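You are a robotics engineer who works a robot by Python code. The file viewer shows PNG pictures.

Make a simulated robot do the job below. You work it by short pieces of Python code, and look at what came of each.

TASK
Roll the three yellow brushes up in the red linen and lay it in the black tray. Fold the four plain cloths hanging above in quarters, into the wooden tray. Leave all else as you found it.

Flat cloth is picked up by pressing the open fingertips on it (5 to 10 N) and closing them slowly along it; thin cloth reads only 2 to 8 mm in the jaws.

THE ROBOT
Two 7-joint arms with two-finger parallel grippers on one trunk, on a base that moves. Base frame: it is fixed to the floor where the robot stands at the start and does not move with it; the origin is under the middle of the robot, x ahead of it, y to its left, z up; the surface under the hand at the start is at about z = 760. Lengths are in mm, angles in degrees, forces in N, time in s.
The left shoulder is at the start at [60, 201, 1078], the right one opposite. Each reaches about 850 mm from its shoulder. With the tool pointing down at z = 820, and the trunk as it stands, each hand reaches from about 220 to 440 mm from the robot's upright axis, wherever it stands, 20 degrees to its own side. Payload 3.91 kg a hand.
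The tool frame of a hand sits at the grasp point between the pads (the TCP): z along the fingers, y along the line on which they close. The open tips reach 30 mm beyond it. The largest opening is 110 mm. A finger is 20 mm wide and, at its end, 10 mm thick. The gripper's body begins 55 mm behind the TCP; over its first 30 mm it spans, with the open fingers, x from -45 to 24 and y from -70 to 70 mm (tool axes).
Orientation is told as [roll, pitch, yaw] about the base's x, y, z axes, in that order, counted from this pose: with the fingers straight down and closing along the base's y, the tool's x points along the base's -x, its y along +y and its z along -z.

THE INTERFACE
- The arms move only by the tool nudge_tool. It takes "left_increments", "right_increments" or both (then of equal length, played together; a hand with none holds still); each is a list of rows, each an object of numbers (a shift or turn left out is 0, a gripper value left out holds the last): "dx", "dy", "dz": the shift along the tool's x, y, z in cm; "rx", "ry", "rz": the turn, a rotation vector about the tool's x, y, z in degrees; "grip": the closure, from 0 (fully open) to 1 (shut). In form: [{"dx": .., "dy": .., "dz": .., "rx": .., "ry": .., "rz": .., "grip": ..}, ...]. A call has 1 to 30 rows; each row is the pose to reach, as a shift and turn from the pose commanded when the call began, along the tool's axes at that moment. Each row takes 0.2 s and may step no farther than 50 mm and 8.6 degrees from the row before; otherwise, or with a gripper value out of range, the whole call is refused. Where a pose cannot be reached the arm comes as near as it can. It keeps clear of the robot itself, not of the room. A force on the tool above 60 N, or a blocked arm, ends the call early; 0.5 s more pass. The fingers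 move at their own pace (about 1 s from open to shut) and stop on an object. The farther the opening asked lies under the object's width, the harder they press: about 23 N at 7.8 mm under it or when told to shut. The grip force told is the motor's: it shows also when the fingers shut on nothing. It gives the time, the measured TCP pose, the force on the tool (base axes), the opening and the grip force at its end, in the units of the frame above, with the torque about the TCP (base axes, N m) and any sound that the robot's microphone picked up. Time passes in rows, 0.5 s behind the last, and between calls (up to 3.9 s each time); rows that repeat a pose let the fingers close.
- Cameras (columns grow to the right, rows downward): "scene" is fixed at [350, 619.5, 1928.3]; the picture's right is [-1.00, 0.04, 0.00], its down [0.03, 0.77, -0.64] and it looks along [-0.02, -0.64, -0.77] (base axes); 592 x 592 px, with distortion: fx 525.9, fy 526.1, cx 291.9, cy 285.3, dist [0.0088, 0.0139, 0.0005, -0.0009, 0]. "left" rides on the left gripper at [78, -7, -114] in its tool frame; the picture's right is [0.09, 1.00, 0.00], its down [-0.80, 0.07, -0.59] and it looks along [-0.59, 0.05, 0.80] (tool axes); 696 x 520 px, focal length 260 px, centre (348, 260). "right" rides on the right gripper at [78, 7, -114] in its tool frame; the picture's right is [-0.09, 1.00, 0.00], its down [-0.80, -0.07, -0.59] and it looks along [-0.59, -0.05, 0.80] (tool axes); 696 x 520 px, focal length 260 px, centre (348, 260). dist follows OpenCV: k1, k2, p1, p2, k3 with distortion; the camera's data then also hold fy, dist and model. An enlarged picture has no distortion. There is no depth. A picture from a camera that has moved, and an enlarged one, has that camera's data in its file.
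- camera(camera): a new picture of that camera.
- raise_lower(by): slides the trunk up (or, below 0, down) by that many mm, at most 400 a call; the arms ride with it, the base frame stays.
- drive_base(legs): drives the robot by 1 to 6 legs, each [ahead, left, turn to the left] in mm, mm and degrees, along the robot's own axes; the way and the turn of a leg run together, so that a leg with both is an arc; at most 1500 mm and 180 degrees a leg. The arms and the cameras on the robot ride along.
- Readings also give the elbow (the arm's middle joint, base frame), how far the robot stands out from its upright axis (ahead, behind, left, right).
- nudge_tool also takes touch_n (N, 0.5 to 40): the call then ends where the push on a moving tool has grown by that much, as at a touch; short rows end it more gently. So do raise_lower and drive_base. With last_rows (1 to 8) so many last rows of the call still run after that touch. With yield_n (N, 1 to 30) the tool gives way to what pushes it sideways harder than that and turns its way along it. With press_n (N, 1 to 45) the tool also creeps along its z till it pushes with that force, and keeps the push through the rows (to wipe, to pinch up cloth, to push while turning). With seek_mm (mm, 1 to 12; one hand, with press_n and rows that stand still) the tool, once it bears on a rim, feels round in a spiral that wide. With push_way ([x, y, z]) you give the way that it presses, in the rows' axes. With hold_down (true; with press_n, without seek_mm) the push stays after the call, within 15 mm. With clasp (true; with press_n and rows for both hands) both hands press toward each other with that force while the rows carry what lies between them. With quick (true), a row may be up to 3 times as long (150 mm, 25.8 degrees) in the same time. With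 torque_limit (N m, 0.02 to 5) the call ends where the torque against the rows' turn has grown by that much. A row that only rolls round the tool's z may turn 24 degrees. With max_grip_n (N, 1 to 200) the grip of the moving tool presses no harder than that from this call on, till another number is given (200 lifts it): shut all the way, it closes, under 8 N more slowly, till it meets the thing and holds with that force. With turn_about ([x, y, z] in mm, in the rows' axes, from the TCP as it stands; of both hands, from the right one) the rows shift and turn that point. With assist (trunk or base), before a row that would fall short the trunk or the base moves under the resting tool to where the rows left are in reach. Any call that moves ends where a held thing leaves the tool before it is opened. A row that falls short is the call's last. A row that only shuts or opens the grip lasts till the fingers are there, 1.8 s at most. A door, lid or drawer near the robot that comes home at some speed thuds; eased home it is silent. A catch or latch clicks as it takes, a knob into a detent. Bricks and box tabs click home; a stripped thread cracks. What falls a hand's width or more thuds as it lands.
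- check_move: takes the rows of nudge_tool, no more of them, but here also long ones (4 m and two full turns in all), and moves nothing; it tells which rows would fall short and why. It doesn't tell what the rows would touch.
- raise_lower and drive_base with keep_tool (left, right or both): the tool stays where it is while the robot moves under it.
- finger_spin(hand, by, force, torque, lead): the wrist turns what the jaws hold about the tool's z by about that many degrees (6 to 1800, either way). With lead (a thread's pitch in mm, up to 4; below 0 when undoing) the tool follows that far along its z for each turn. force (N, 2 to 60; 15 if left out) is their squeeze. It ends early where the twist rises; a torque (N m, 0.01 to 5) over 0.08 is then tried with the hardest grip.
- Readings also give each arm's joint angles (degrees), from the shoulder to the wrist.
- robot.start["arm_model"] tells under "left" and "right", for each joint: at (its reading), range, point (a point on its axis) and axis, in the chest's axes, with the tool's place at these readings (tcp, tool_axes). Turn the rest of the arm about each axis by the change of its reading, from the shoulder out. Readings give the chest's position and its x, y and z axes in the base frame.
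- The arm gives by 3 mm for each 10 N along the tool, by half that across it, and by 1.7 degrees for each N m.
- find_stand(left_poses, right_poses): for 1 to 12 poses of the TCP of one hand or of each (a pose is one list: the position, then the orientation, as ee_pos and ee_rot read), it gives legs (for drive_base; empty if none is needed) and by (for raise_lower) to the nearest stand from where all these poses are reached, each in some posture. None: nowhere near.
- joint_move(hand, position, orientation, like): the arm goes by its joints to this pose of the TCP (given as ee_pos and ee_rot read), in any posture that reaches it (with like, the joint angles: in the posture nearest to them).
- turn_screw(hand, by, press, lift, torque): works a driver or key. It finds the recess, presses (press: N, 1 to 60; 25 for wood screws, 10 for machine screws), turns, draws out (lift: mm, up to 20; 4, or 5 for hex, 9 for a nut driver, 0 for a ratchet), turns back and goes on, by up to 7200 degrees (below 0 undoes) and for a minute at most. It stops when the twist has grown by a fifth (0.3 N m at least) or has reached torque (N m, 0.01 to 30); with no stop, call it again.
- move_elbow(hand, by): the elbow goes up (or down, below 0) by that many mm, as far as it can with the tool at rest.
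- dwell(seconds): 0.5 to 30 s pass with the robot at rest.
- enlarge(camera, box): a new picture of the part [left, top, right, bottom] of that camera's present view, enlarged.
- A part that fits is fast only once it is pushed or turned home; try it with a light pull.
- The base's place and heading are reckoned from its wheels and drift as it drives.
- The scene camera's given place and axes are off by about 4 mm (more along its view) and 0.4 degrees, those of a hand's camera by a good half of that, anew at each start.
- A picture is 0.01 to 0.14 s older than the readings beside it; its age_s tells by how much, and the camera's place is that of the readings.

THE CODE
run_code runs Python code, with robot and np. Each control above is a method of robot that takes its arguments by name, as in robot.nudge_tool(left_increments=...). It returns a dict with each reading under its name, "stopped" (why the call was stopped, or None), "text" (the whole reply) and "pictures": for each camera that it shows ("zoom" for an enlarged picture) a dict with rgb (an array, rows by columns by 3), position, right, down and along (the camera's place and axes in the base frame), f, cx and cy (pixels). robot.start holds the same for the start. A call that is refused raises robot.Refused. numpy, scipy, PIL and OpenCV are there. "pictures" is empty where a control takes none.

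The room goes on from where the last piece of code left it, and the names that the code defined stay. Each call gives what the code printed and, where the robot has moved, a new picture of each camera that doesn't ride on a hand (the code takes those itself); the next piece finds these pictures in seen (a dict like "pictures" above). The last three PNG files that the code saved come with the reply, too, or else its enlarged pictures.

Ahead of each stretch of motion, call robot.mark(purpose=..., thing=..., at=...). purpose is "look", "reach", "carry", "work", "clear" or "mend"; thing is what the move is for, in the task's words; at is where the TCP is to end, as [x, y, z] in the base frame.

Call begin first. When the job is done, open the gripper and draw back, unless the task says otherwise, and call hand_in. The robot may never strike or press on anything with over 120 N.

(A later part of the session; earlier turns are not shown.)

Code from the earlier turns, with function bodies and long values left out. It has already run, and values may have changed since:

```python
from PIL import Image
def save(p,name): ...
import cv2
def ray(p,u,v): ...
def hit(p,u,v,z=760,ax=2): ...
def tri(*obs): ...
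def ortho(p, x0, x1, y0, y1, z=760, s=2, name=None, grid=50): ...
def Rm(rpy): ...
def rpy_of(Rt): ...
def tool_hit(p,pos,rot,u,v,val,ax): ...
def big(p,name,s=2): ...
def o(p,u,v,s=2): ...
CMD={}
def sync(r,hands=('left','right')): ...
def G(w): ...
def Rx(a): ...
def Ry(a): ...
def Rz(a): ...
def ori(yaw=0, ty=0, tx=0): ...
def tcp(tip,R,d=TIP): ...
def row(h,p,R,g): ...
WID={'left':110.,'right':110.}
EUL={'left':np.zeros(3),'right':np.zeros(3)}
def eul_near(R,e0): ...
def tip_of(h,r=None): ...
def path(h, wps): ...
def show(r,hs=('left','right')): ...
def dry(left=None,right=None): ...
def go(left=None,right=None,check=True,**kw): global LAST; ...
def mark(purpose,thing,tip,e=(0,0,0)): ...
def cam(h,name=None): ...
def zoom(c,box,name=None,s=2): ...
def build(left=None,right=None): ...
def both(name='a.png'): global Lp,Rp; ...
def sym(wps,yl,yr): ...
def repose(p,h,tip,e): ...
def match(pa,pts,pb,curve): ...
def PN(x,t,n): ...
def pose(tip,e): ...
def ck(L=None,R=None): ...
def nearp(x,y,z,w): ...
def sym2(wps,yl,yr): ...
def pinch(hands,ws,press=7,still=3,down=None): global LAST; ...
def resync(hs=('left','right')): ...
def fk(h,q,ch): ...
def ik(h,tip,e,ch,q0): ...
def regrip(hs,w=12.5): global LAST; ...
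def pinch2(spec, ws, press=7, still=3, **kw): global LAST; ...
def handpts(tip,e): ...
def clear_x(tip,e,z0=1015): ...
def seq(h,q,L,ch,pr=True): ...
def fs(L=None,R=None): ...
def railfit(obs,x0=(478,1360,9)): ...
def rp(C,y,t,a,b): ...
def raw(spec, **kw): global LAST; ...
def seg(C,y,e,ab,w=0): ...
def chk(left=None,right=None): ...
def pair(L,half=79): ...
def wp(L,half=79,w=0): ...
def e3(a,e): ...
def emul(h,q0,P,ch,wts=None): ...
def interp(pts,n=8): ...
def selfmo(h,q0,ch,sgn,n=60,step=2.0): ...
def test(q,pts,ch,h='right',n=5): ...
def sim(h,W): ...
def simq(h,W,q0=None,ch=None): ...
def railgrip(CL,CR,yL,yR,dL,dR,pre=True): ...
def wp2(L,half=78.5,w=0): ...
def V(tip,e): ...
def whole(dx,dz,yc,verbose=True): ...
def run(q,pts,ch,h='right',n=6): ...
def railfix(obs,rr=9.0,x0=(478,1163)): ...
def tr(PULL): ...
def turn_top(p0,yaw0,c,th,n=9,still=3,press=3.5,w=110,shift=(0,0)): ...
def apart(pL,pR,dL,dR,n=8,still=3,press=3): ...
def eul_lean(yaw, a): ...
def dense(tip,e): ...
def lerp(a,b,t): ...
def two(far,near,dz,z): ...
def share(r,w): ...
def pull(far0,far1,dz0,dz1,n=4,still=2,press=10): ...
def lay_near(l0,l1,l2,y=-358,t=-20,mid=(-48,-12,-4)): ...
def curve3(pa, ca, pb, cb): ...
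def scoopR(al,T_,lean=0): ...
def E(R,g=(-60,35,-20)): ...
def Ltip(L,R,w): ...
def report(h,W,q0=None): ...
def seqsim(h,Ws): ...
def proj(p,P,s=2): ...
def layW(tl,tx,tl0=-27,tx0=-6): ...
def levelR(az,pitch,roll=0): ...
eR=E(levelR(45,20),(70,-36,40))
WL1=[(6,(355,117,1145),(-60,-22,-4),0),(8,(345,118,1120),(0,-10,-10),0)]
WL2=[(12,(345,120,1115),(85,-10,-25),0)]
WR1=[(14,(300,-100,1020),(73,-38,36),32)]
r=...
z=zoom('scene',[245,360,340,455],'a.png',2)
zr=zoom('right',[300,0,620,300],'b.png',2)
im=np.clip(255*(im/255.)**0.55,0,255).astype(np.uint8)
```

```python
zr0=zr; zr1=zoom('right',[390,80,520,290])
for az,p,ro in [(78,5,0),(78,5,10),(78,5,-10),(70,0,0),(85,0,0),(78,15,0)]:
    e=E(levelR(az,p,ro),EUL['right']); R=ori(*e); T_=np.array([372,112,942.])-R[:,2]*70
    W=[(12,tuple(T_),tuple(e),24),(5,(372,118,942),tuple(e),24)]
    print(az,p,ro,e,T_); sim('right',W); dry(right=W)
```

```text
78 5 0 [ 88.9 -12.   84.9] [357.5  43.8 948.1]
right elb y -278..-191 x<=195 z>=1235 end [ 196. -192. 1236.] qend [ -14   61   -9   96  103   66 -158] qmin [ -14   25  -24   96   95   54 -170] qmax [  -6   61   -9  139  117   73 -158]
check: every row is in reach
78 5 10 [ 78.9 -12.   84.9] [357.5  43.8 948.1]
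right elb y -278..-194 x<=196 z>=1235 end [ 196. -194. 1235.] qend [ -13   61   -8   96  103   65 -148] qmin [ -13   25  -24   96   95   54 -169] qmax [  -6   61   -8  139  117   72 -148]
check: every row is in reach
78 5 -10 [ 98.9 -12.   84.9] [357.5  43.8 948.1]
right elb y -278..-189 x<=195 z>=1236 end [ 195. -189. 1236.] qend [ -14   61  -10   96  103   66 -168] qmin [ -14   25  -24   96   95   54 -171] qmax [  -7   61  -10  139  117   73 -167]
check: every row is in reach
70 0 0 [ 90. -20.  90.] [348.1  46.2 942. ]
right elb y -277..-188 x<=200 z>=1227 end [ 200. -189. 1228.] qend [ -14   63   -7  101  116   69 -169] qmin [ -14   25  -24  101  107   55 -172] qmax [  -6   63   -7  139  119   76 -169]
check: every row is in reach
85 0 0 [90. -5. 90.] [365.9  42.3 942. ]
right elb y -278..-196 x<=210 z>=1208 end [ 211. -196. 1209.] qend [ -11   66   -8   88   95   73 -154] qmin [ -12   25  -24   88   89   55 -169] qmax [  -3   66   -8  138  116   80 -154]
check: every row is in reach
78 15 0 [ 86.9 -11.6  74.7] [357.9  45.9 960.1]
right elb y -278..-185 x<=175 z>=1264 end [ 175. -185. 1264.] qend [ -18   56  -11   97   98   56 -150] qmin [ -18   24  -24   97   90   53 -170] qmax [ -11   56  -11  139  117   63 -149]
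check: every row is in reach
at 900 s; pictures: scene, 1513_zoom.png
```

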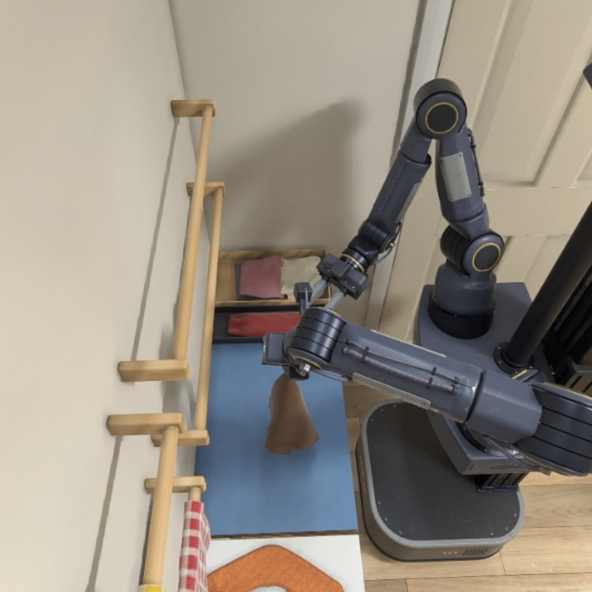

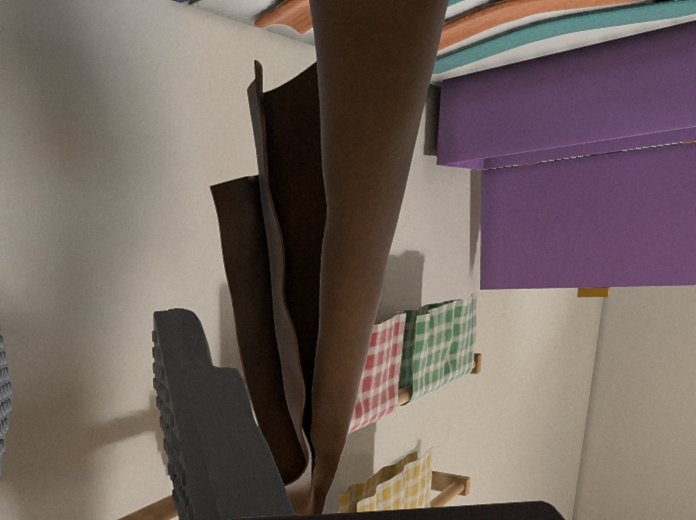

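```python
zA=zoom('right',[390,80,520,290],'a.png',2)
e=E(levelR(78,5,5),EUL['right'])
mark('reach','brown cloth',(360,40,948),e)
r=go(right=[(12,(360,40,948),tuple(e),24)])
zB=zoom('right',[250,60,470,290],'b.png',2)
z=zoom('scene',[245,360,340,455],'c.png',2)
```

```text
right: tip [358.9  39.2 946.6] eul [ 84.  -11.6  84.7] F [ 1.3 -0.2  0.7] w 24.5 gf 0.0 elb [ 184. -237. 1251.] q [  -7   55  -13  102   95   72 -153]
t 903.3 stopped: None chest z 1057.6
  >> ["right joints allow a turn about the tool's z of: [320.0, -20.0]", 'stops so far: 2']
at 904 s; pictures: scene, a.png, b.png, c.png
```

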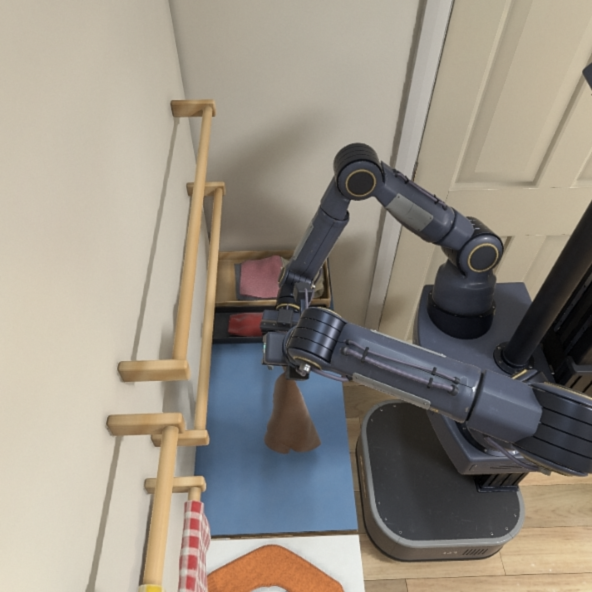

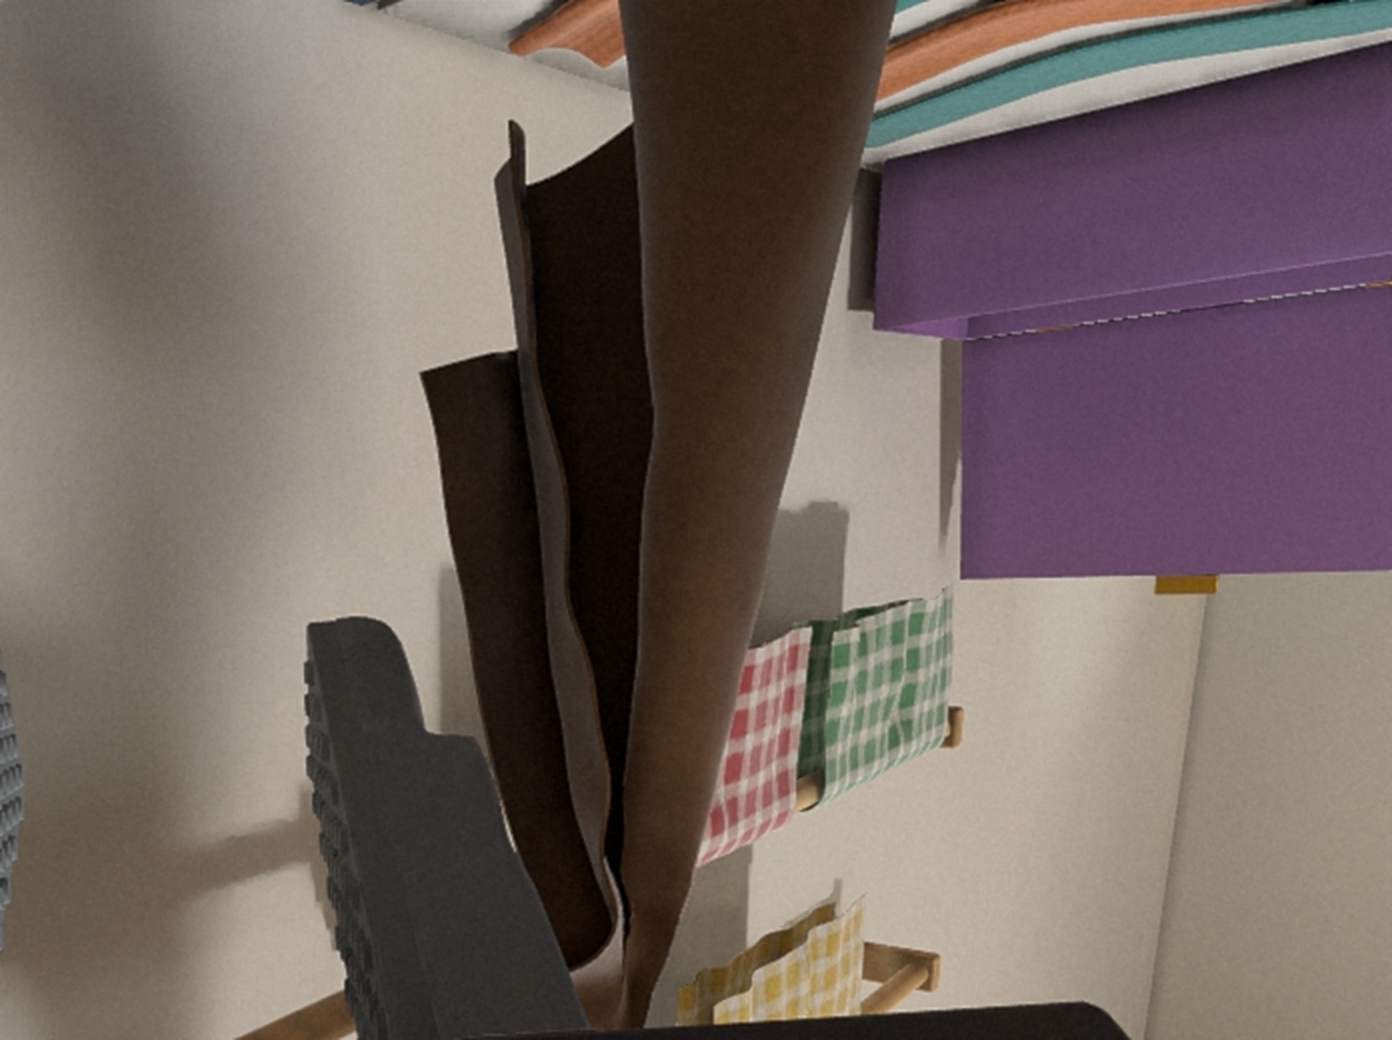

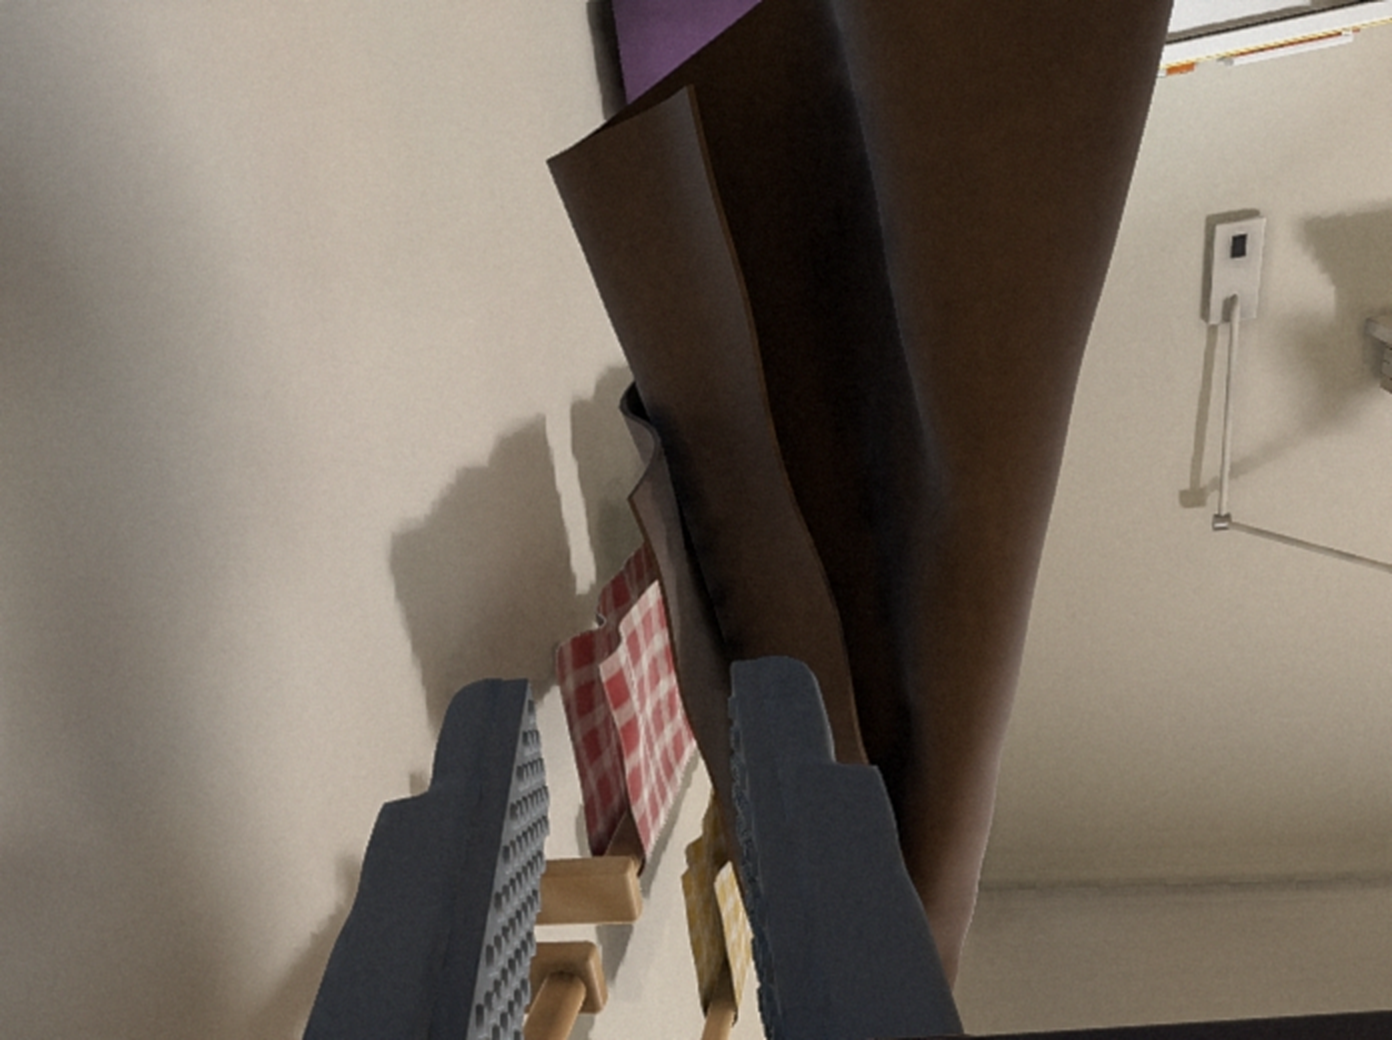

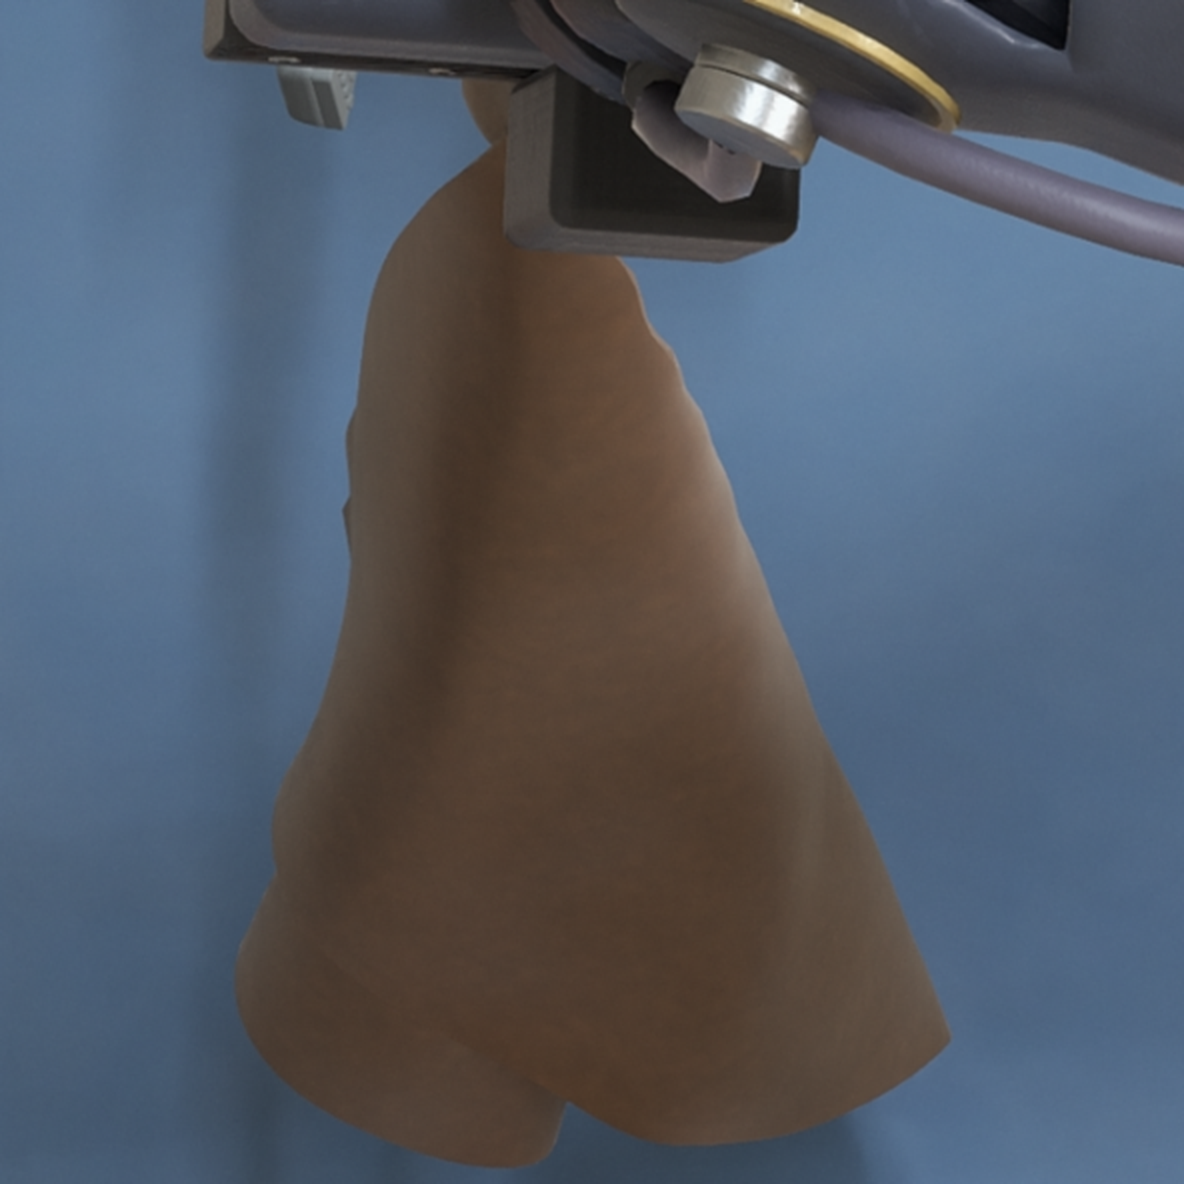

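```python
C2,res=tri(o(zA,421,373),o(zB,628,497)); print('C2',C2,res, tri(o(zB,628,497),o(z,343,510)))
print('C4',tri(o(zA,511,121),o(zB,690,87)))
print('fold',tri(o(zA,495,175),o(zB,548,160)))
print('hem');hemc=curve3(zB,[(640,530),(655,570),(668,620),(680,680),(697,745),(712,790)],zA,[(421,373),(436,430),(446,510),(462,600),(478,700),(497,780),(520,860)])
print('C2 lower edge');le=curve3(zB,[(645,470),(657,445),(650,428),(632,418),(622,405)],zA,[(421,373),(460,362),(500,353),(517,351),(540,345),(570,340)])
print('C4 side edge');se=curve3(zB,[(712,180),(745,290),(770,410),(795,500),(835,600),(855,720)],zA,[(511,121),(523,150),(527,230),(535,340),(548,410),(568,500),(568,590),(595,680),(608,790)])
print('fold line');fl=curve3(zB,[(590,270),(635,380),(680,510),(725,640)],zA,[(495,175),(508,260),(520,350),(535,490),(550,650),(570,790)])
zB2=zoom('right',[310,110,420,220]); im=np.clip(255*(zB2['rgb']/255.)**0.5,0,255).astype(np.uint8); Image.fromarray(cv2.resize(im,None,fx=2,fy=2,interpolation=cv2.INTER_CUBIC)).save('a.png')
```

```text
C2 [374.2 105.1 928.8] [0.8, 0.8] (array([371.8, 100.4, 927. ]), [0.6, 0.6])
C4 (array([357.2, 121.6, 871.4]), [2.0, 2.0])
fold (array([396. , 172.1, 872.7]), [1.2, 1.2])
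hem
(640, 530) [371.9 102.7 933.6] [0.0, 0.0] [425. 389.]
(655, 570) [370.9 104.6 941.6] [0.0, 0.0] [434. 421.]
(668, 620) [370.5 106.6 951.9] [0.0, 0.0] [440. 462.]
(680, 680) [370.9 109.6 965.2] [0.0, 0.0] [447. 514.]
(697, 745) [370.5 113.5 981.1] [0.1, 0.1] [457. 574.]
(712, 790) [369.1 114.5 992.2] [0.0, 0.0] [464. 615.]
C2 lower edge
(645, 470) [373.5 119.3 926.8] [0.0, 0.0] [457. 363.]
(657, 445) [373.5 132.3 925. ] [0.0, 0.0] [484. 357.]
(650, 428) [377.2 143.5 923.6] [0.0, 0.0] [496. 354.]
(632, 418) [382.9 152.4 922.6] [0.0, 0.0] [496. 354.]
(622, 405) [387.5 163.3 921.4] [0.0, 0.0] [503. 353.]
C4 side edge
(712, 180) [354.4 121.1 882.7] [0.1, 0.1] [523. 160.]
(745, 290) [350.2 115.8 899.3] [0.1, 0.1] [527. 228.]
(770, 410) [348.2 115.3 918.8] [0.0, 0.0] [533. 313.]
(795, 500) [345.3 114.7 934.5] [0.1, 0.1] [542. 379.]
(835, 600) [339.5 112.2 952.9] [0.1, 0.1] [558. 455.]
(855, 720) [338.  114.9 978.7] [0.0, 0.0] [568. 561.]
fold line
(590, 270) [392.4 174.  895. ] [0.0, 0.0] [508. 260.]
(635, 380) [384.5 166.6 917.1] [0.1, 0.1] [518. 336.]
(680, 510) [377.7 161.2 944.7] [0.0, 0.0] [529. 433.]
(725, 640) [370.  154.1 973.4] [0.1, 0.1] [539. 534.]
at 904 s; pictures: a.png
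```

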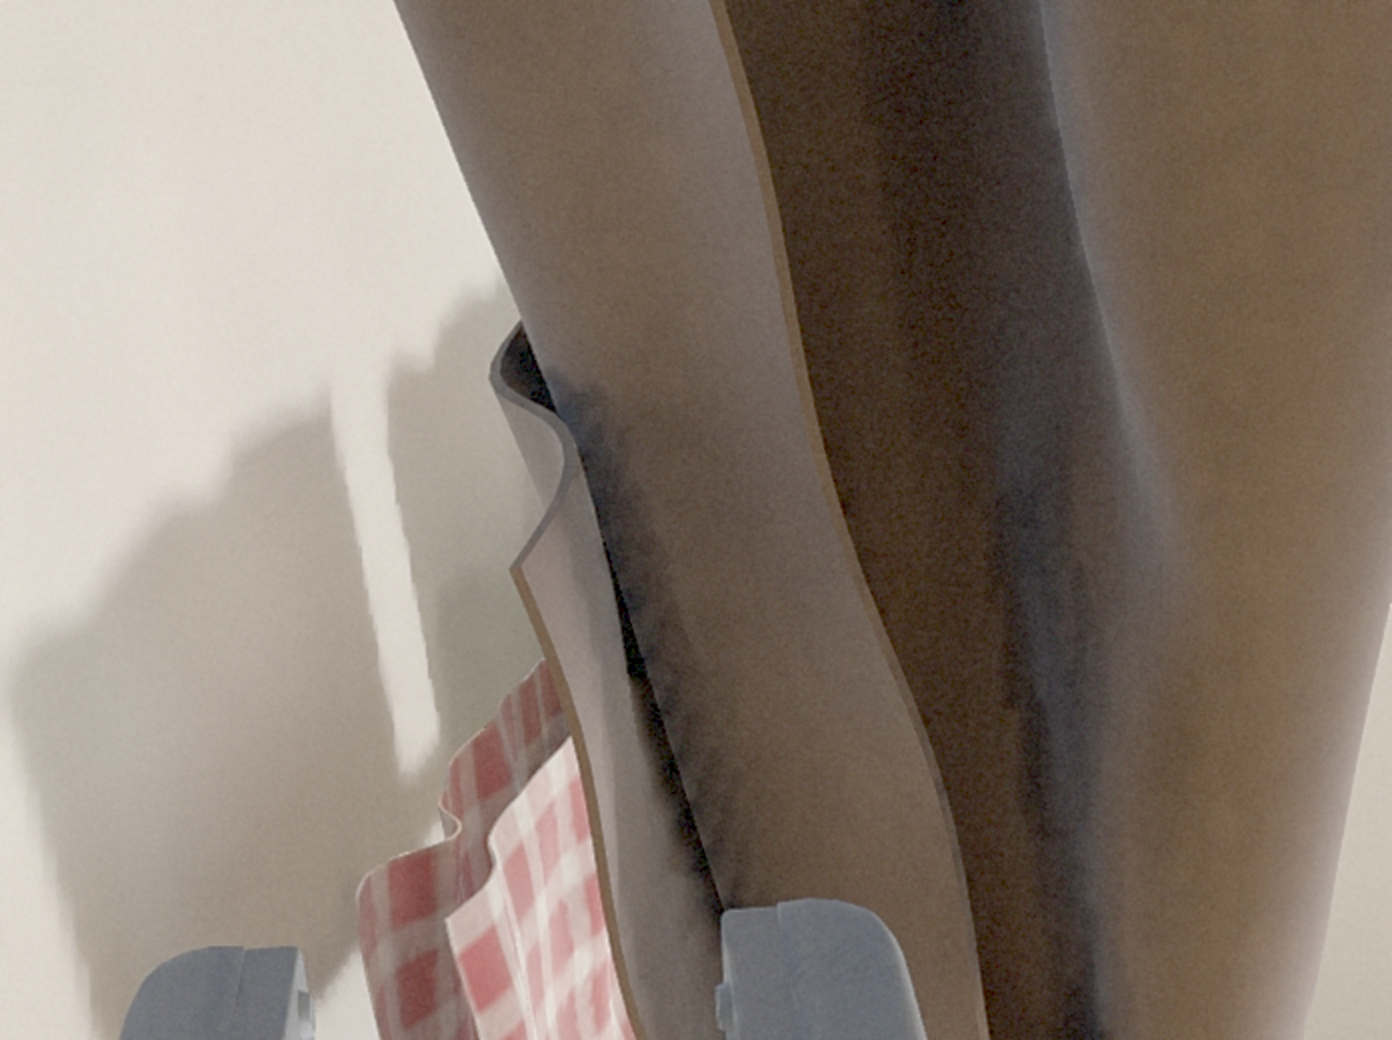

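```python
z_=np.array([np.cos(np.radians(86)),np.sin(np.radians(86)),0.12]); z_/=np.linalg.norm(z_)
x_=np.array([0.05,0,-1.]); x_-=z_*(x_@z_); x_/=np.linalg.norm(x_)
RG=np.c_[x_,np.cross(z_,x_),z_]; eG=E(RG,EUL['right']); print(eG)
TG=np.array([375,127,940.])
W=[(6,tuple(TG-z_*38),tuple(eG),20),(5,tuple(TG),tuple(eG),20)]
sim('right',W); print(handpts(TG-z_*38,eG).min(0))
mark('reach','brown cloth',TG,eG)
r=go(right=W)
zB2=zoom('right',[290,150,430,290]); im=np.clip(255*(zB2['rgb']/255.)**0.6,0,255).astype(np.uint8); Image.fromarray(cv2.resize(im,None,fx=2,fy=2,interpolation=cv2.INTER_CUBIC)).save('a.png')
```

```text
[93.4 -4.  96.9]
right elb y -234..-195 x<=224 z>=1178 end [ 225. -195. 1179.] qend [  -9   71   -5   84   96   78 -158] qmin [  -9   58  -12   84   93   74 -159] qmax [  -5   71   -5   99   96   81 -154]
[ 288.9 -196.9  808.5]
right: tip [374.3 126.8 938.5] eul [93.4 -3.7 96.7] F [ 1.5 -0.4  0.7] w 21.8 gf 0.1 elb [ 223. -196. 1180.] q [  -9   71   -5   84   96   78 -158]
t 906.1 stopped: None chest z 1057.7
  >> ["right joints allow a turn about the tool's z of: [330.0, -10.0]", 'stops so far: 2']
at 906 s; pictures: scene, a.png
```

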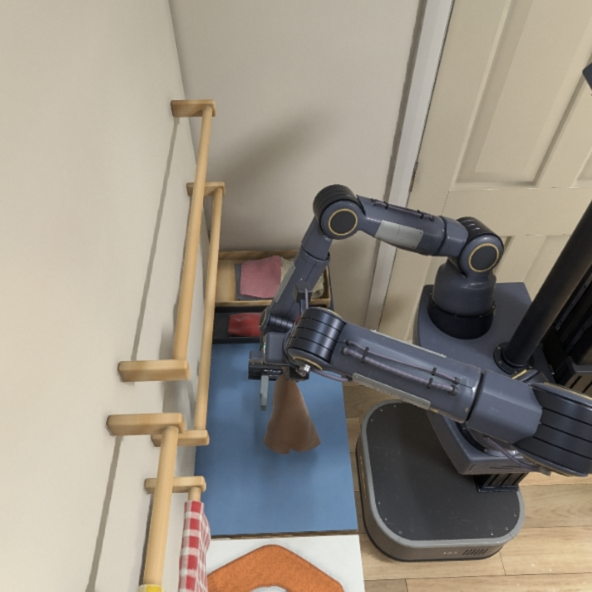

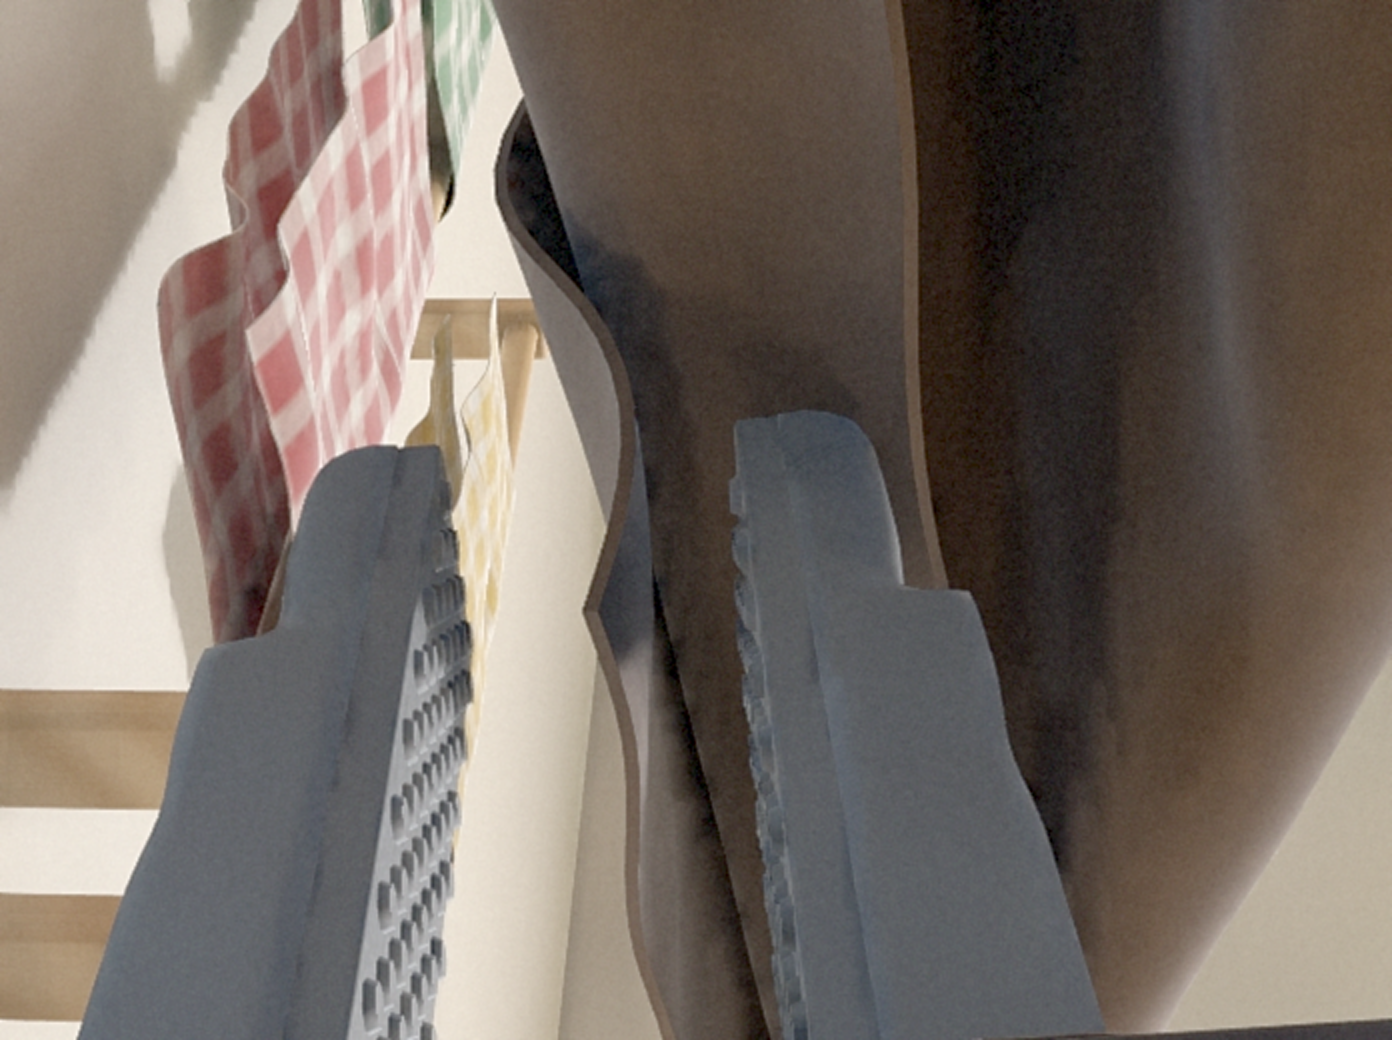

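```python
c2,res=tri(o(zA,421,373),o(zB2,588,610)); print(c2,res)
r=go(right=[(2,None,None,0),(1,None,None,0)])
Rr=Rm(r['right_ee_rot']); print('C2 in tool from tip',Rr.T@(c2-tip_of('right',r)))
zB3=zoom('right',[290,150,430,290],'a.png',2)
```

```text
[374.7 105.5 929.1] [0.4, 0.4]
right: tip [374.3 126.8 938.6] eul [93.3 -3.8 96.6] F [ 1.7 -0.2  0.6] w 2.0 gf 22.7 elb [ 223. -196. 1180.] q [  -9   71   -5   85   96   78 -158]
t 907.5 stopped: None chest z 1057.7
  >> ['left_mean force: [0.14, 0.37, -0.26]', 'right_mean force: [1.58, -0.22, 0.83]', "right joints allow a turn about the tool's z of: [330.0, -10.0]", 'stops so far: 2']
C2 in tool from tip [  7.   -1.5 -22.2]
at 908 s; pictures: scene, a.png
```

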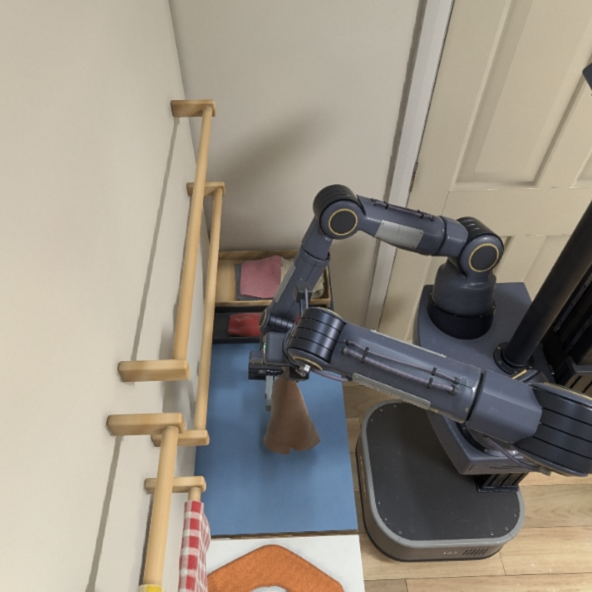

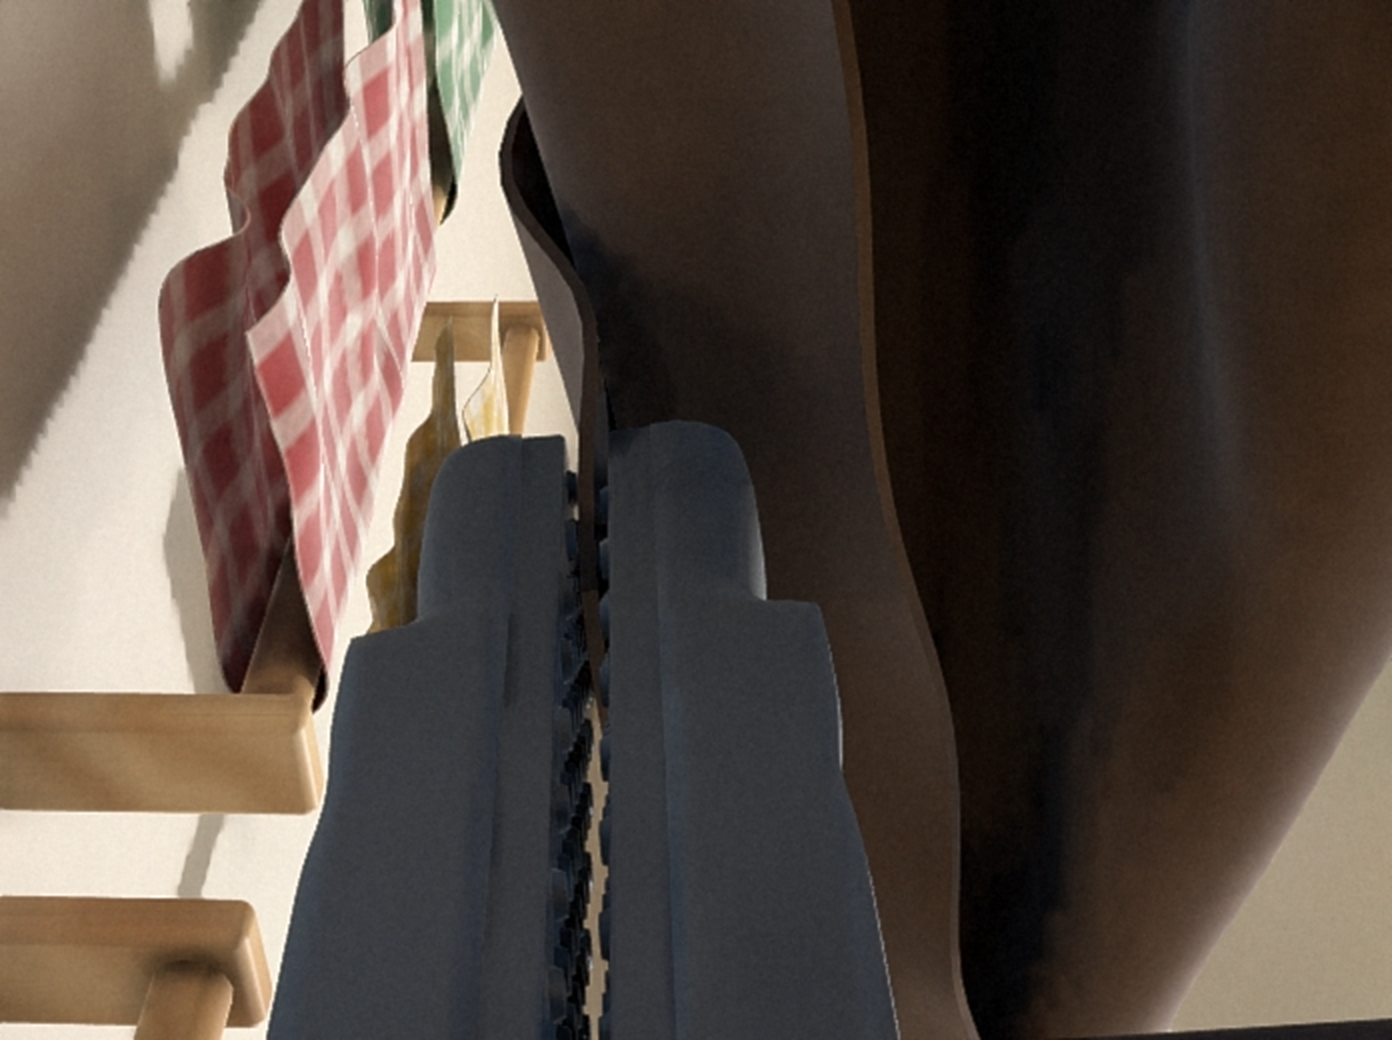

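```python
def EL(tilt,lean): return tuple(E(Ry(-tilt)@Rx(lean)@ori(-90,0,0),(-90,-tilt,lean)))
def ER(tilt,lean): return tuple(E(Ry(-tilt)@Rx(lean)@ori(90,0,0),(90,-tilt,lean)))
c1t=np.array([11,0,-10.]); c2t=np.array([7,0,-22.])
def tipL(C,e): return tuple(np.array(C,float)-ori(*e)@c1t)
def tipR(C,e): return tuple(np.array(C,float)-ori(*e)@c2t)
eL=EL(33,34); eR=ER(33,17); print(eL,eR)
WL1=[(15,(342,138,1108),(-10,-16,0),0)]
WR1=[(6,(380,90,945),(93,-10,85),0),(9,(368,15,965),(92,-20,60),0)]
WL2=[(15,tipL((320,172,1085),eL),eL,0)]
WR2=[(7,(348,-32,1015),(91,-27,38),0),(8,tipR((320,-60,1085),eR),eR,0)]
seqsim('left',[WL1,WL2]); seqsim('right',[WR1,WR2])
from scipy.spatial import cKDTree
def pair(Ls,Rs):
    sav={h:(list(CMD[h]),EUL[h].copy(),WID[h]) for h in CMD}
    for WL,WR in zip(Ls,Rs):
        PL=path('left',WL);PR=path('right',WR); out=[]
        for a,b in zip(PL,PR):
            d=np.linalg.norm(a[:3]+ori(*a[3:6])@c1t-b[:3]-ori(*b[3:6])@c2t); A=dense(a[:3],a[3:6]);B=dense(b[:3],b[3:6])
            out.append((round(d),round(cKDTree(A).query(B)[0].min()),round(min(A[:,2].min(),B[:,2].min()))))
        print(out)
        for h,v in (('left',PL[-1]),('right',PR[-1])):
            R=ori(*v[3:6]); CMD[h]=[tcp(v[:3],R),R,G(v[6])]; EUL[h]=v[3:6].copy(); WID[h]=v[6]
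    for h in sav: CMD[h],EUL[h],WID[h]=sav[h]
pair([WL1,WL2],[WR1,WR2]); dry(WL1,WR1)
```

```text
(np.float64(-70.04183497954274), np.float64(-26.841653263650308), np.float64(38.80828324440558)) (np.float64(100.75067286828238), np.float64(-31.388675903576665), np.float64(20.028912571049684))
left end [ 342  138 1108  -10  -16    0    0] elb [  52  353 1324] y 353..359 q [ 20  27  60  89 -49  80  34] dqmax 7.0 clearx 409
left end [ 328  168 1073  -70  -27   39    0] elb [  96  311 1318] y 310..351 q [  5  34  52 105 -82  97 -11] dqmax 4.0 clearx 387
right end [368  15 965  92 -20  60   0] elb [ 111 -218 1329] y -217..-197 q [ -21   40  -22  109   91   47 -153] dqmax 3.0 clearx 423
right end [ 330  -47 1069  101  -31   20    0] elb [ -65 -180 1394] y -222..-179 q [-79  24 -66 111  22  30 -96] dqmax 7.0 clearx 402
[(200, 219, 817), (199, 218, 822), (197, 217, 829), (196, 215, 837), (195, 212, 843), (195, 208, 849), (194, 201, 856), (194, 193, 865), (195, 183, 875), (196, 174, 885), (199, 166, 896), (201, 160, 905), (204, 156, 914), (207, 154, 921), (209, 152, 925)]
[(209, 145, 935), (209, 136, 948), (210, 124, 963), (212, 109, 979), (215, 96, 996), (218, 84, 1011), (220, 75, 1025), (221, 68, 1038), (223, 64, 1051), (225, 60, 1060), (226, 51, 1069), (228, 44, 1077), (230, 40, 1080), (231, 35, 1076), (232, 29, 1073)]
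check: every row is in reach
at 908 s; pictures: scene
```

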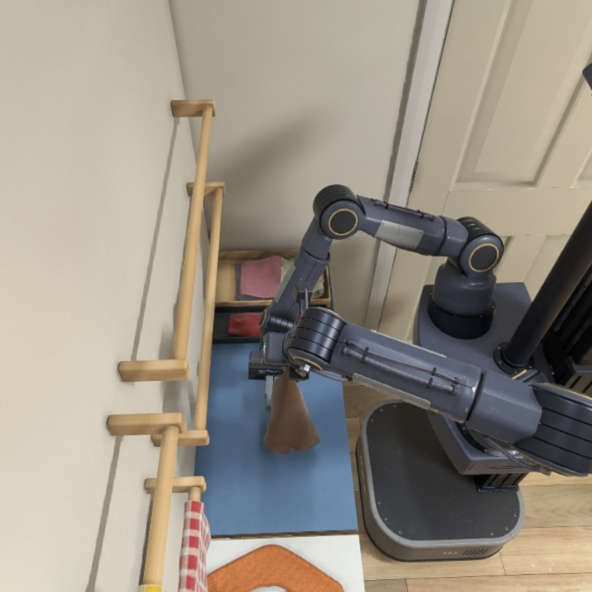

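```python
eL=EL(33,28); eR=ER(33,19)
WL2=[(15,tipL((320,172,1085),eL),eL,0)]
WR2=[(7,(348,-32,1015),(91,-27,38),0),(8,tipR((320,-58,1085),eR),eR,0)]
pair([WL1,WL2],[WR1,WR2])
mark('work','brown cloth',WR2[-1][1],eR)
r=go(left=WL1,right=WR1)
z=zoom('scene',[225,320,345,460],'b.png',2); both('a.png')
```

```text
[(200, 219, 817), (199, 218, 822), (197, 217, 829), (196, 215, 837), (195, 212, 843), (195, 208, 849), (194, 201, 856), (194, 193, 865), (195, 183, 875), (196, 174, 885), (199, 166, 896), (201, 160, 905), (204, 156, 914), (207, 154, 921), (209, 152, 925)]
[(209, 146, 935), (209, 137, 948), (211, 125, 964), (213, 112, 980), (215, 99, 996), (218, 88, 1011), (220, 79, 1025), (221, 73, 1038), (222, 70, 1051), (223, 70, 1060), (225, 62, 1069), (227, 54, 1076), (228, 50, 1083), (229, 49, 1083), (230, 49, 1080)]
left: tip [ 341.6  137.  1107.8] eul [ -9.8 -15.9   0.1] F [ 0.1 -1.3 -2.2] w 2.0 gf 17.0 elb [  51.  353. 1324.] q [ 20  26  61  89 -49  81  35]
right: tip [367.   14.6 963.4] eul [ 92.2 -19.7  59.9] F [1.2 1.3 2.4] w 2.0 gf 22.9 elb [ 109. -219. 1329.] q [ -21   40  -22  109   90   47 -153]
t 911.5 stopped: None chest z 1057.5
  >> ["left joints allow a turn about the tool's z of: [220.0, -140.0]", "right joints allow a turn about the tool's z of: [320.0, -20.0]", 'stops so far: 2']
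at 913 s; pictures: scene, b.png, a.png
```

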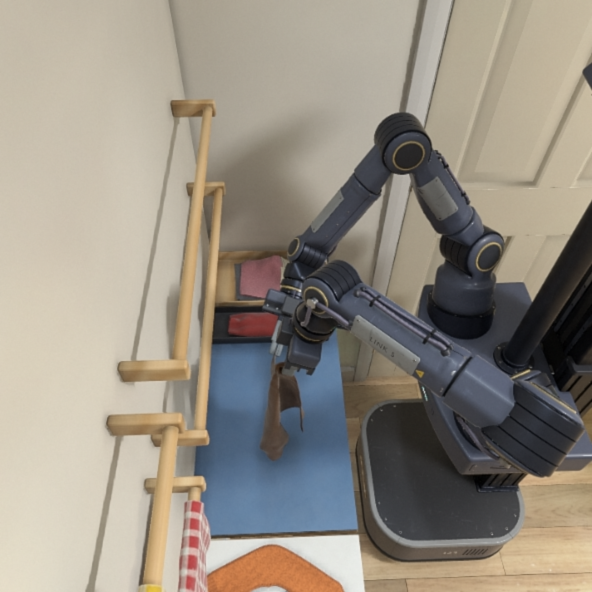

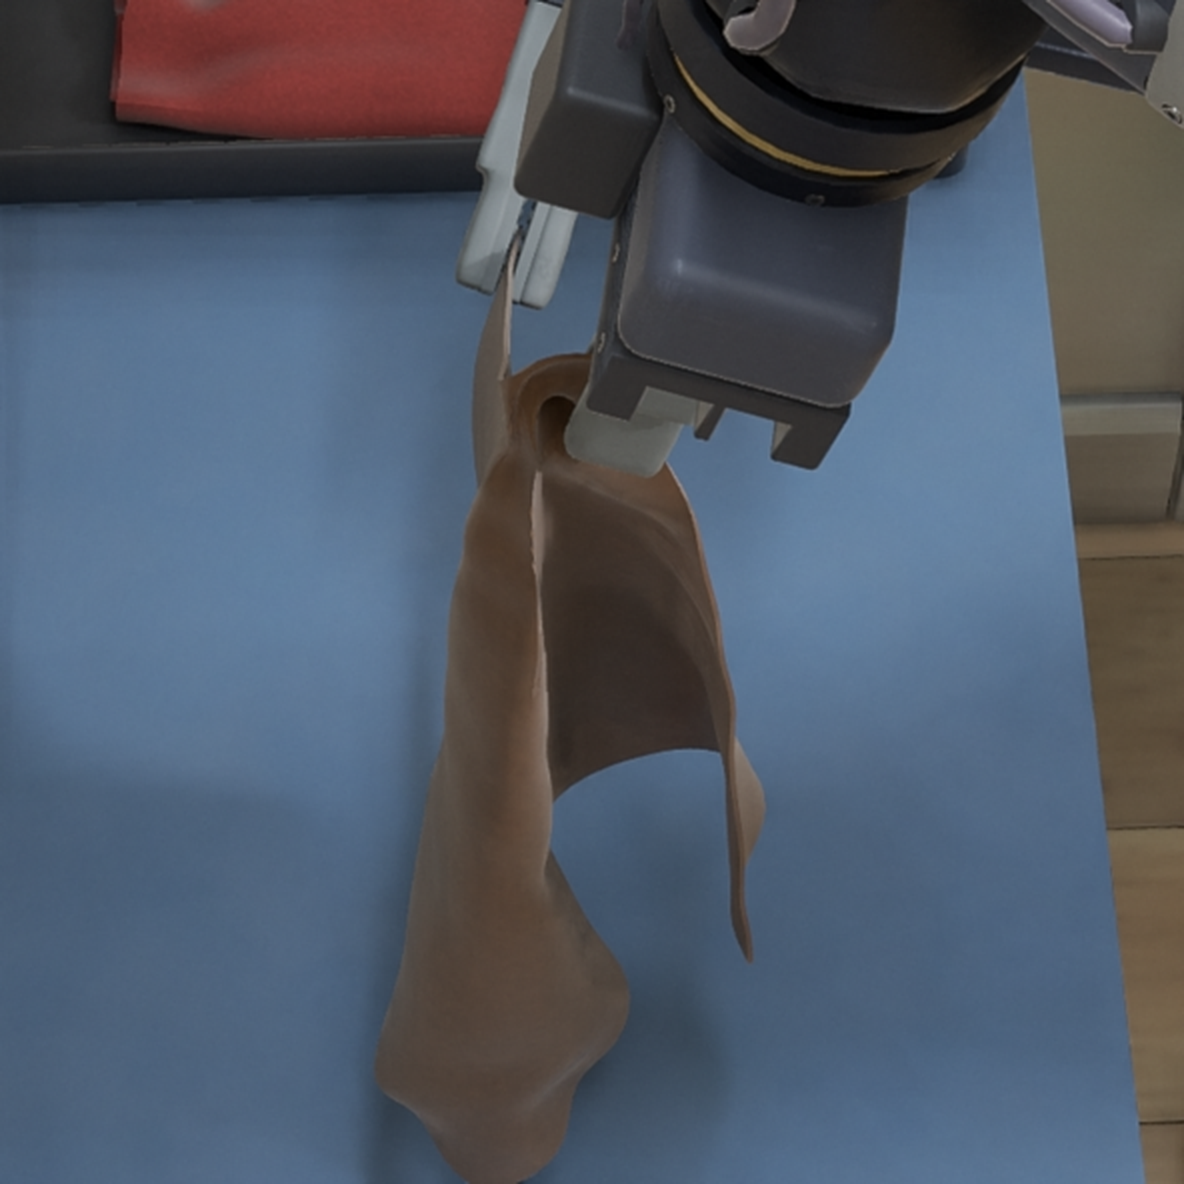

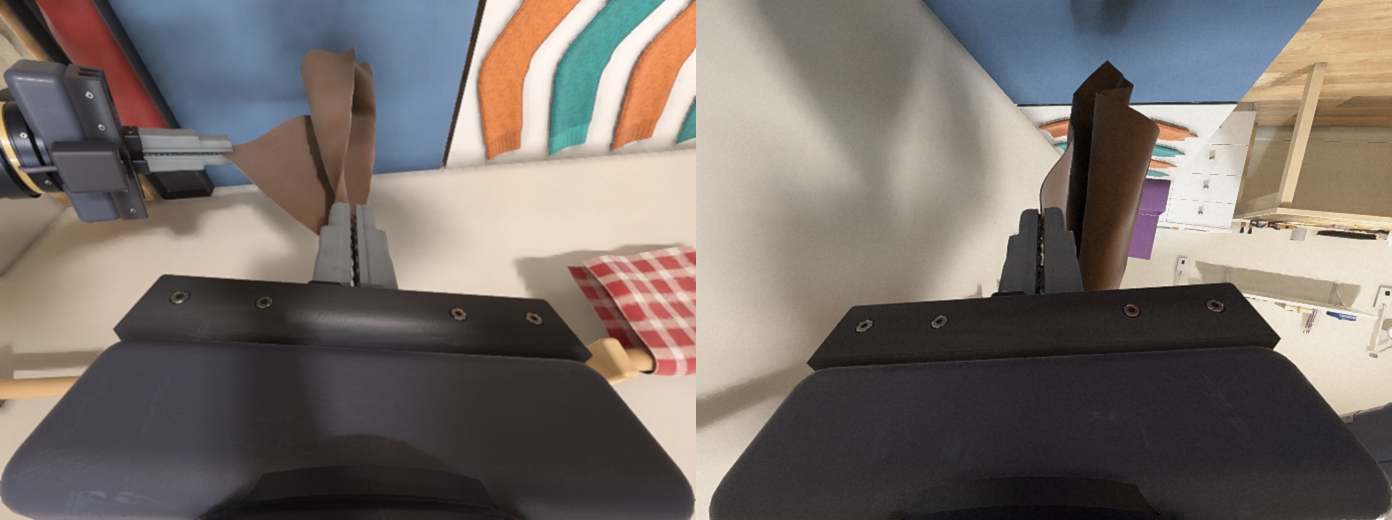

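```python
WL2=[(7,(335,144,1095),(-45,-22,12),0),(9,tipL((320,168,1085),eL),eL,0)]
WR2=[(7,(350,-22,1015),(91,-27,40),0),(9,tipR((320,-56,1085),eR),eR,0)]
pair([WL2],[WR2])
r=go(left=WL2,right=WR2)
z=zoom('scene',[225,300,345,460],'b.png',2); both('a.png')
```

```text
[(207, 145, 935), (206, 136, 947), (205, 122, 962), (205, 108, 977), (205, 95, 993), (206, 83, 1007), (206, 74, 1020), (207, 68, 1032), (208, 64, 1046), (210, 64, 1057), (212, 61, 1064), (215, 54, 1072), (218, 48, 1079), (221, 44, 1085), (223, 43, 1083), (224, 43, 1080)]
left: tip [ 327.2  162.2 1073.4] eul [-73.1 -28.6  32.3] F [ 0.   0.3 -0.1] w 2.0 gf 16.8 elb [  80.  324. 1321.] q [  9  31  56 107 -80  92 -13]
right: tip [ 329.9  -42.7 1068.2] eul [102.  -30.7  22.3] F [ 1.4 -0.1  0.1] w 2.0 gf 23.0 elb [ -63.  -188.  1394.1] q [-78  23 -64 111  24  30 -98]
t 916.8 stopped: None chest z 1057.5
  >> ["left joints allow a turn about the tool's z of: [160.0, -180.0]", "right joints allow a turn about the tool's z of: [300.0, -110.0]", 'stops so far: 2']
at 918 s; pictures: scene, b.png, a.png
```

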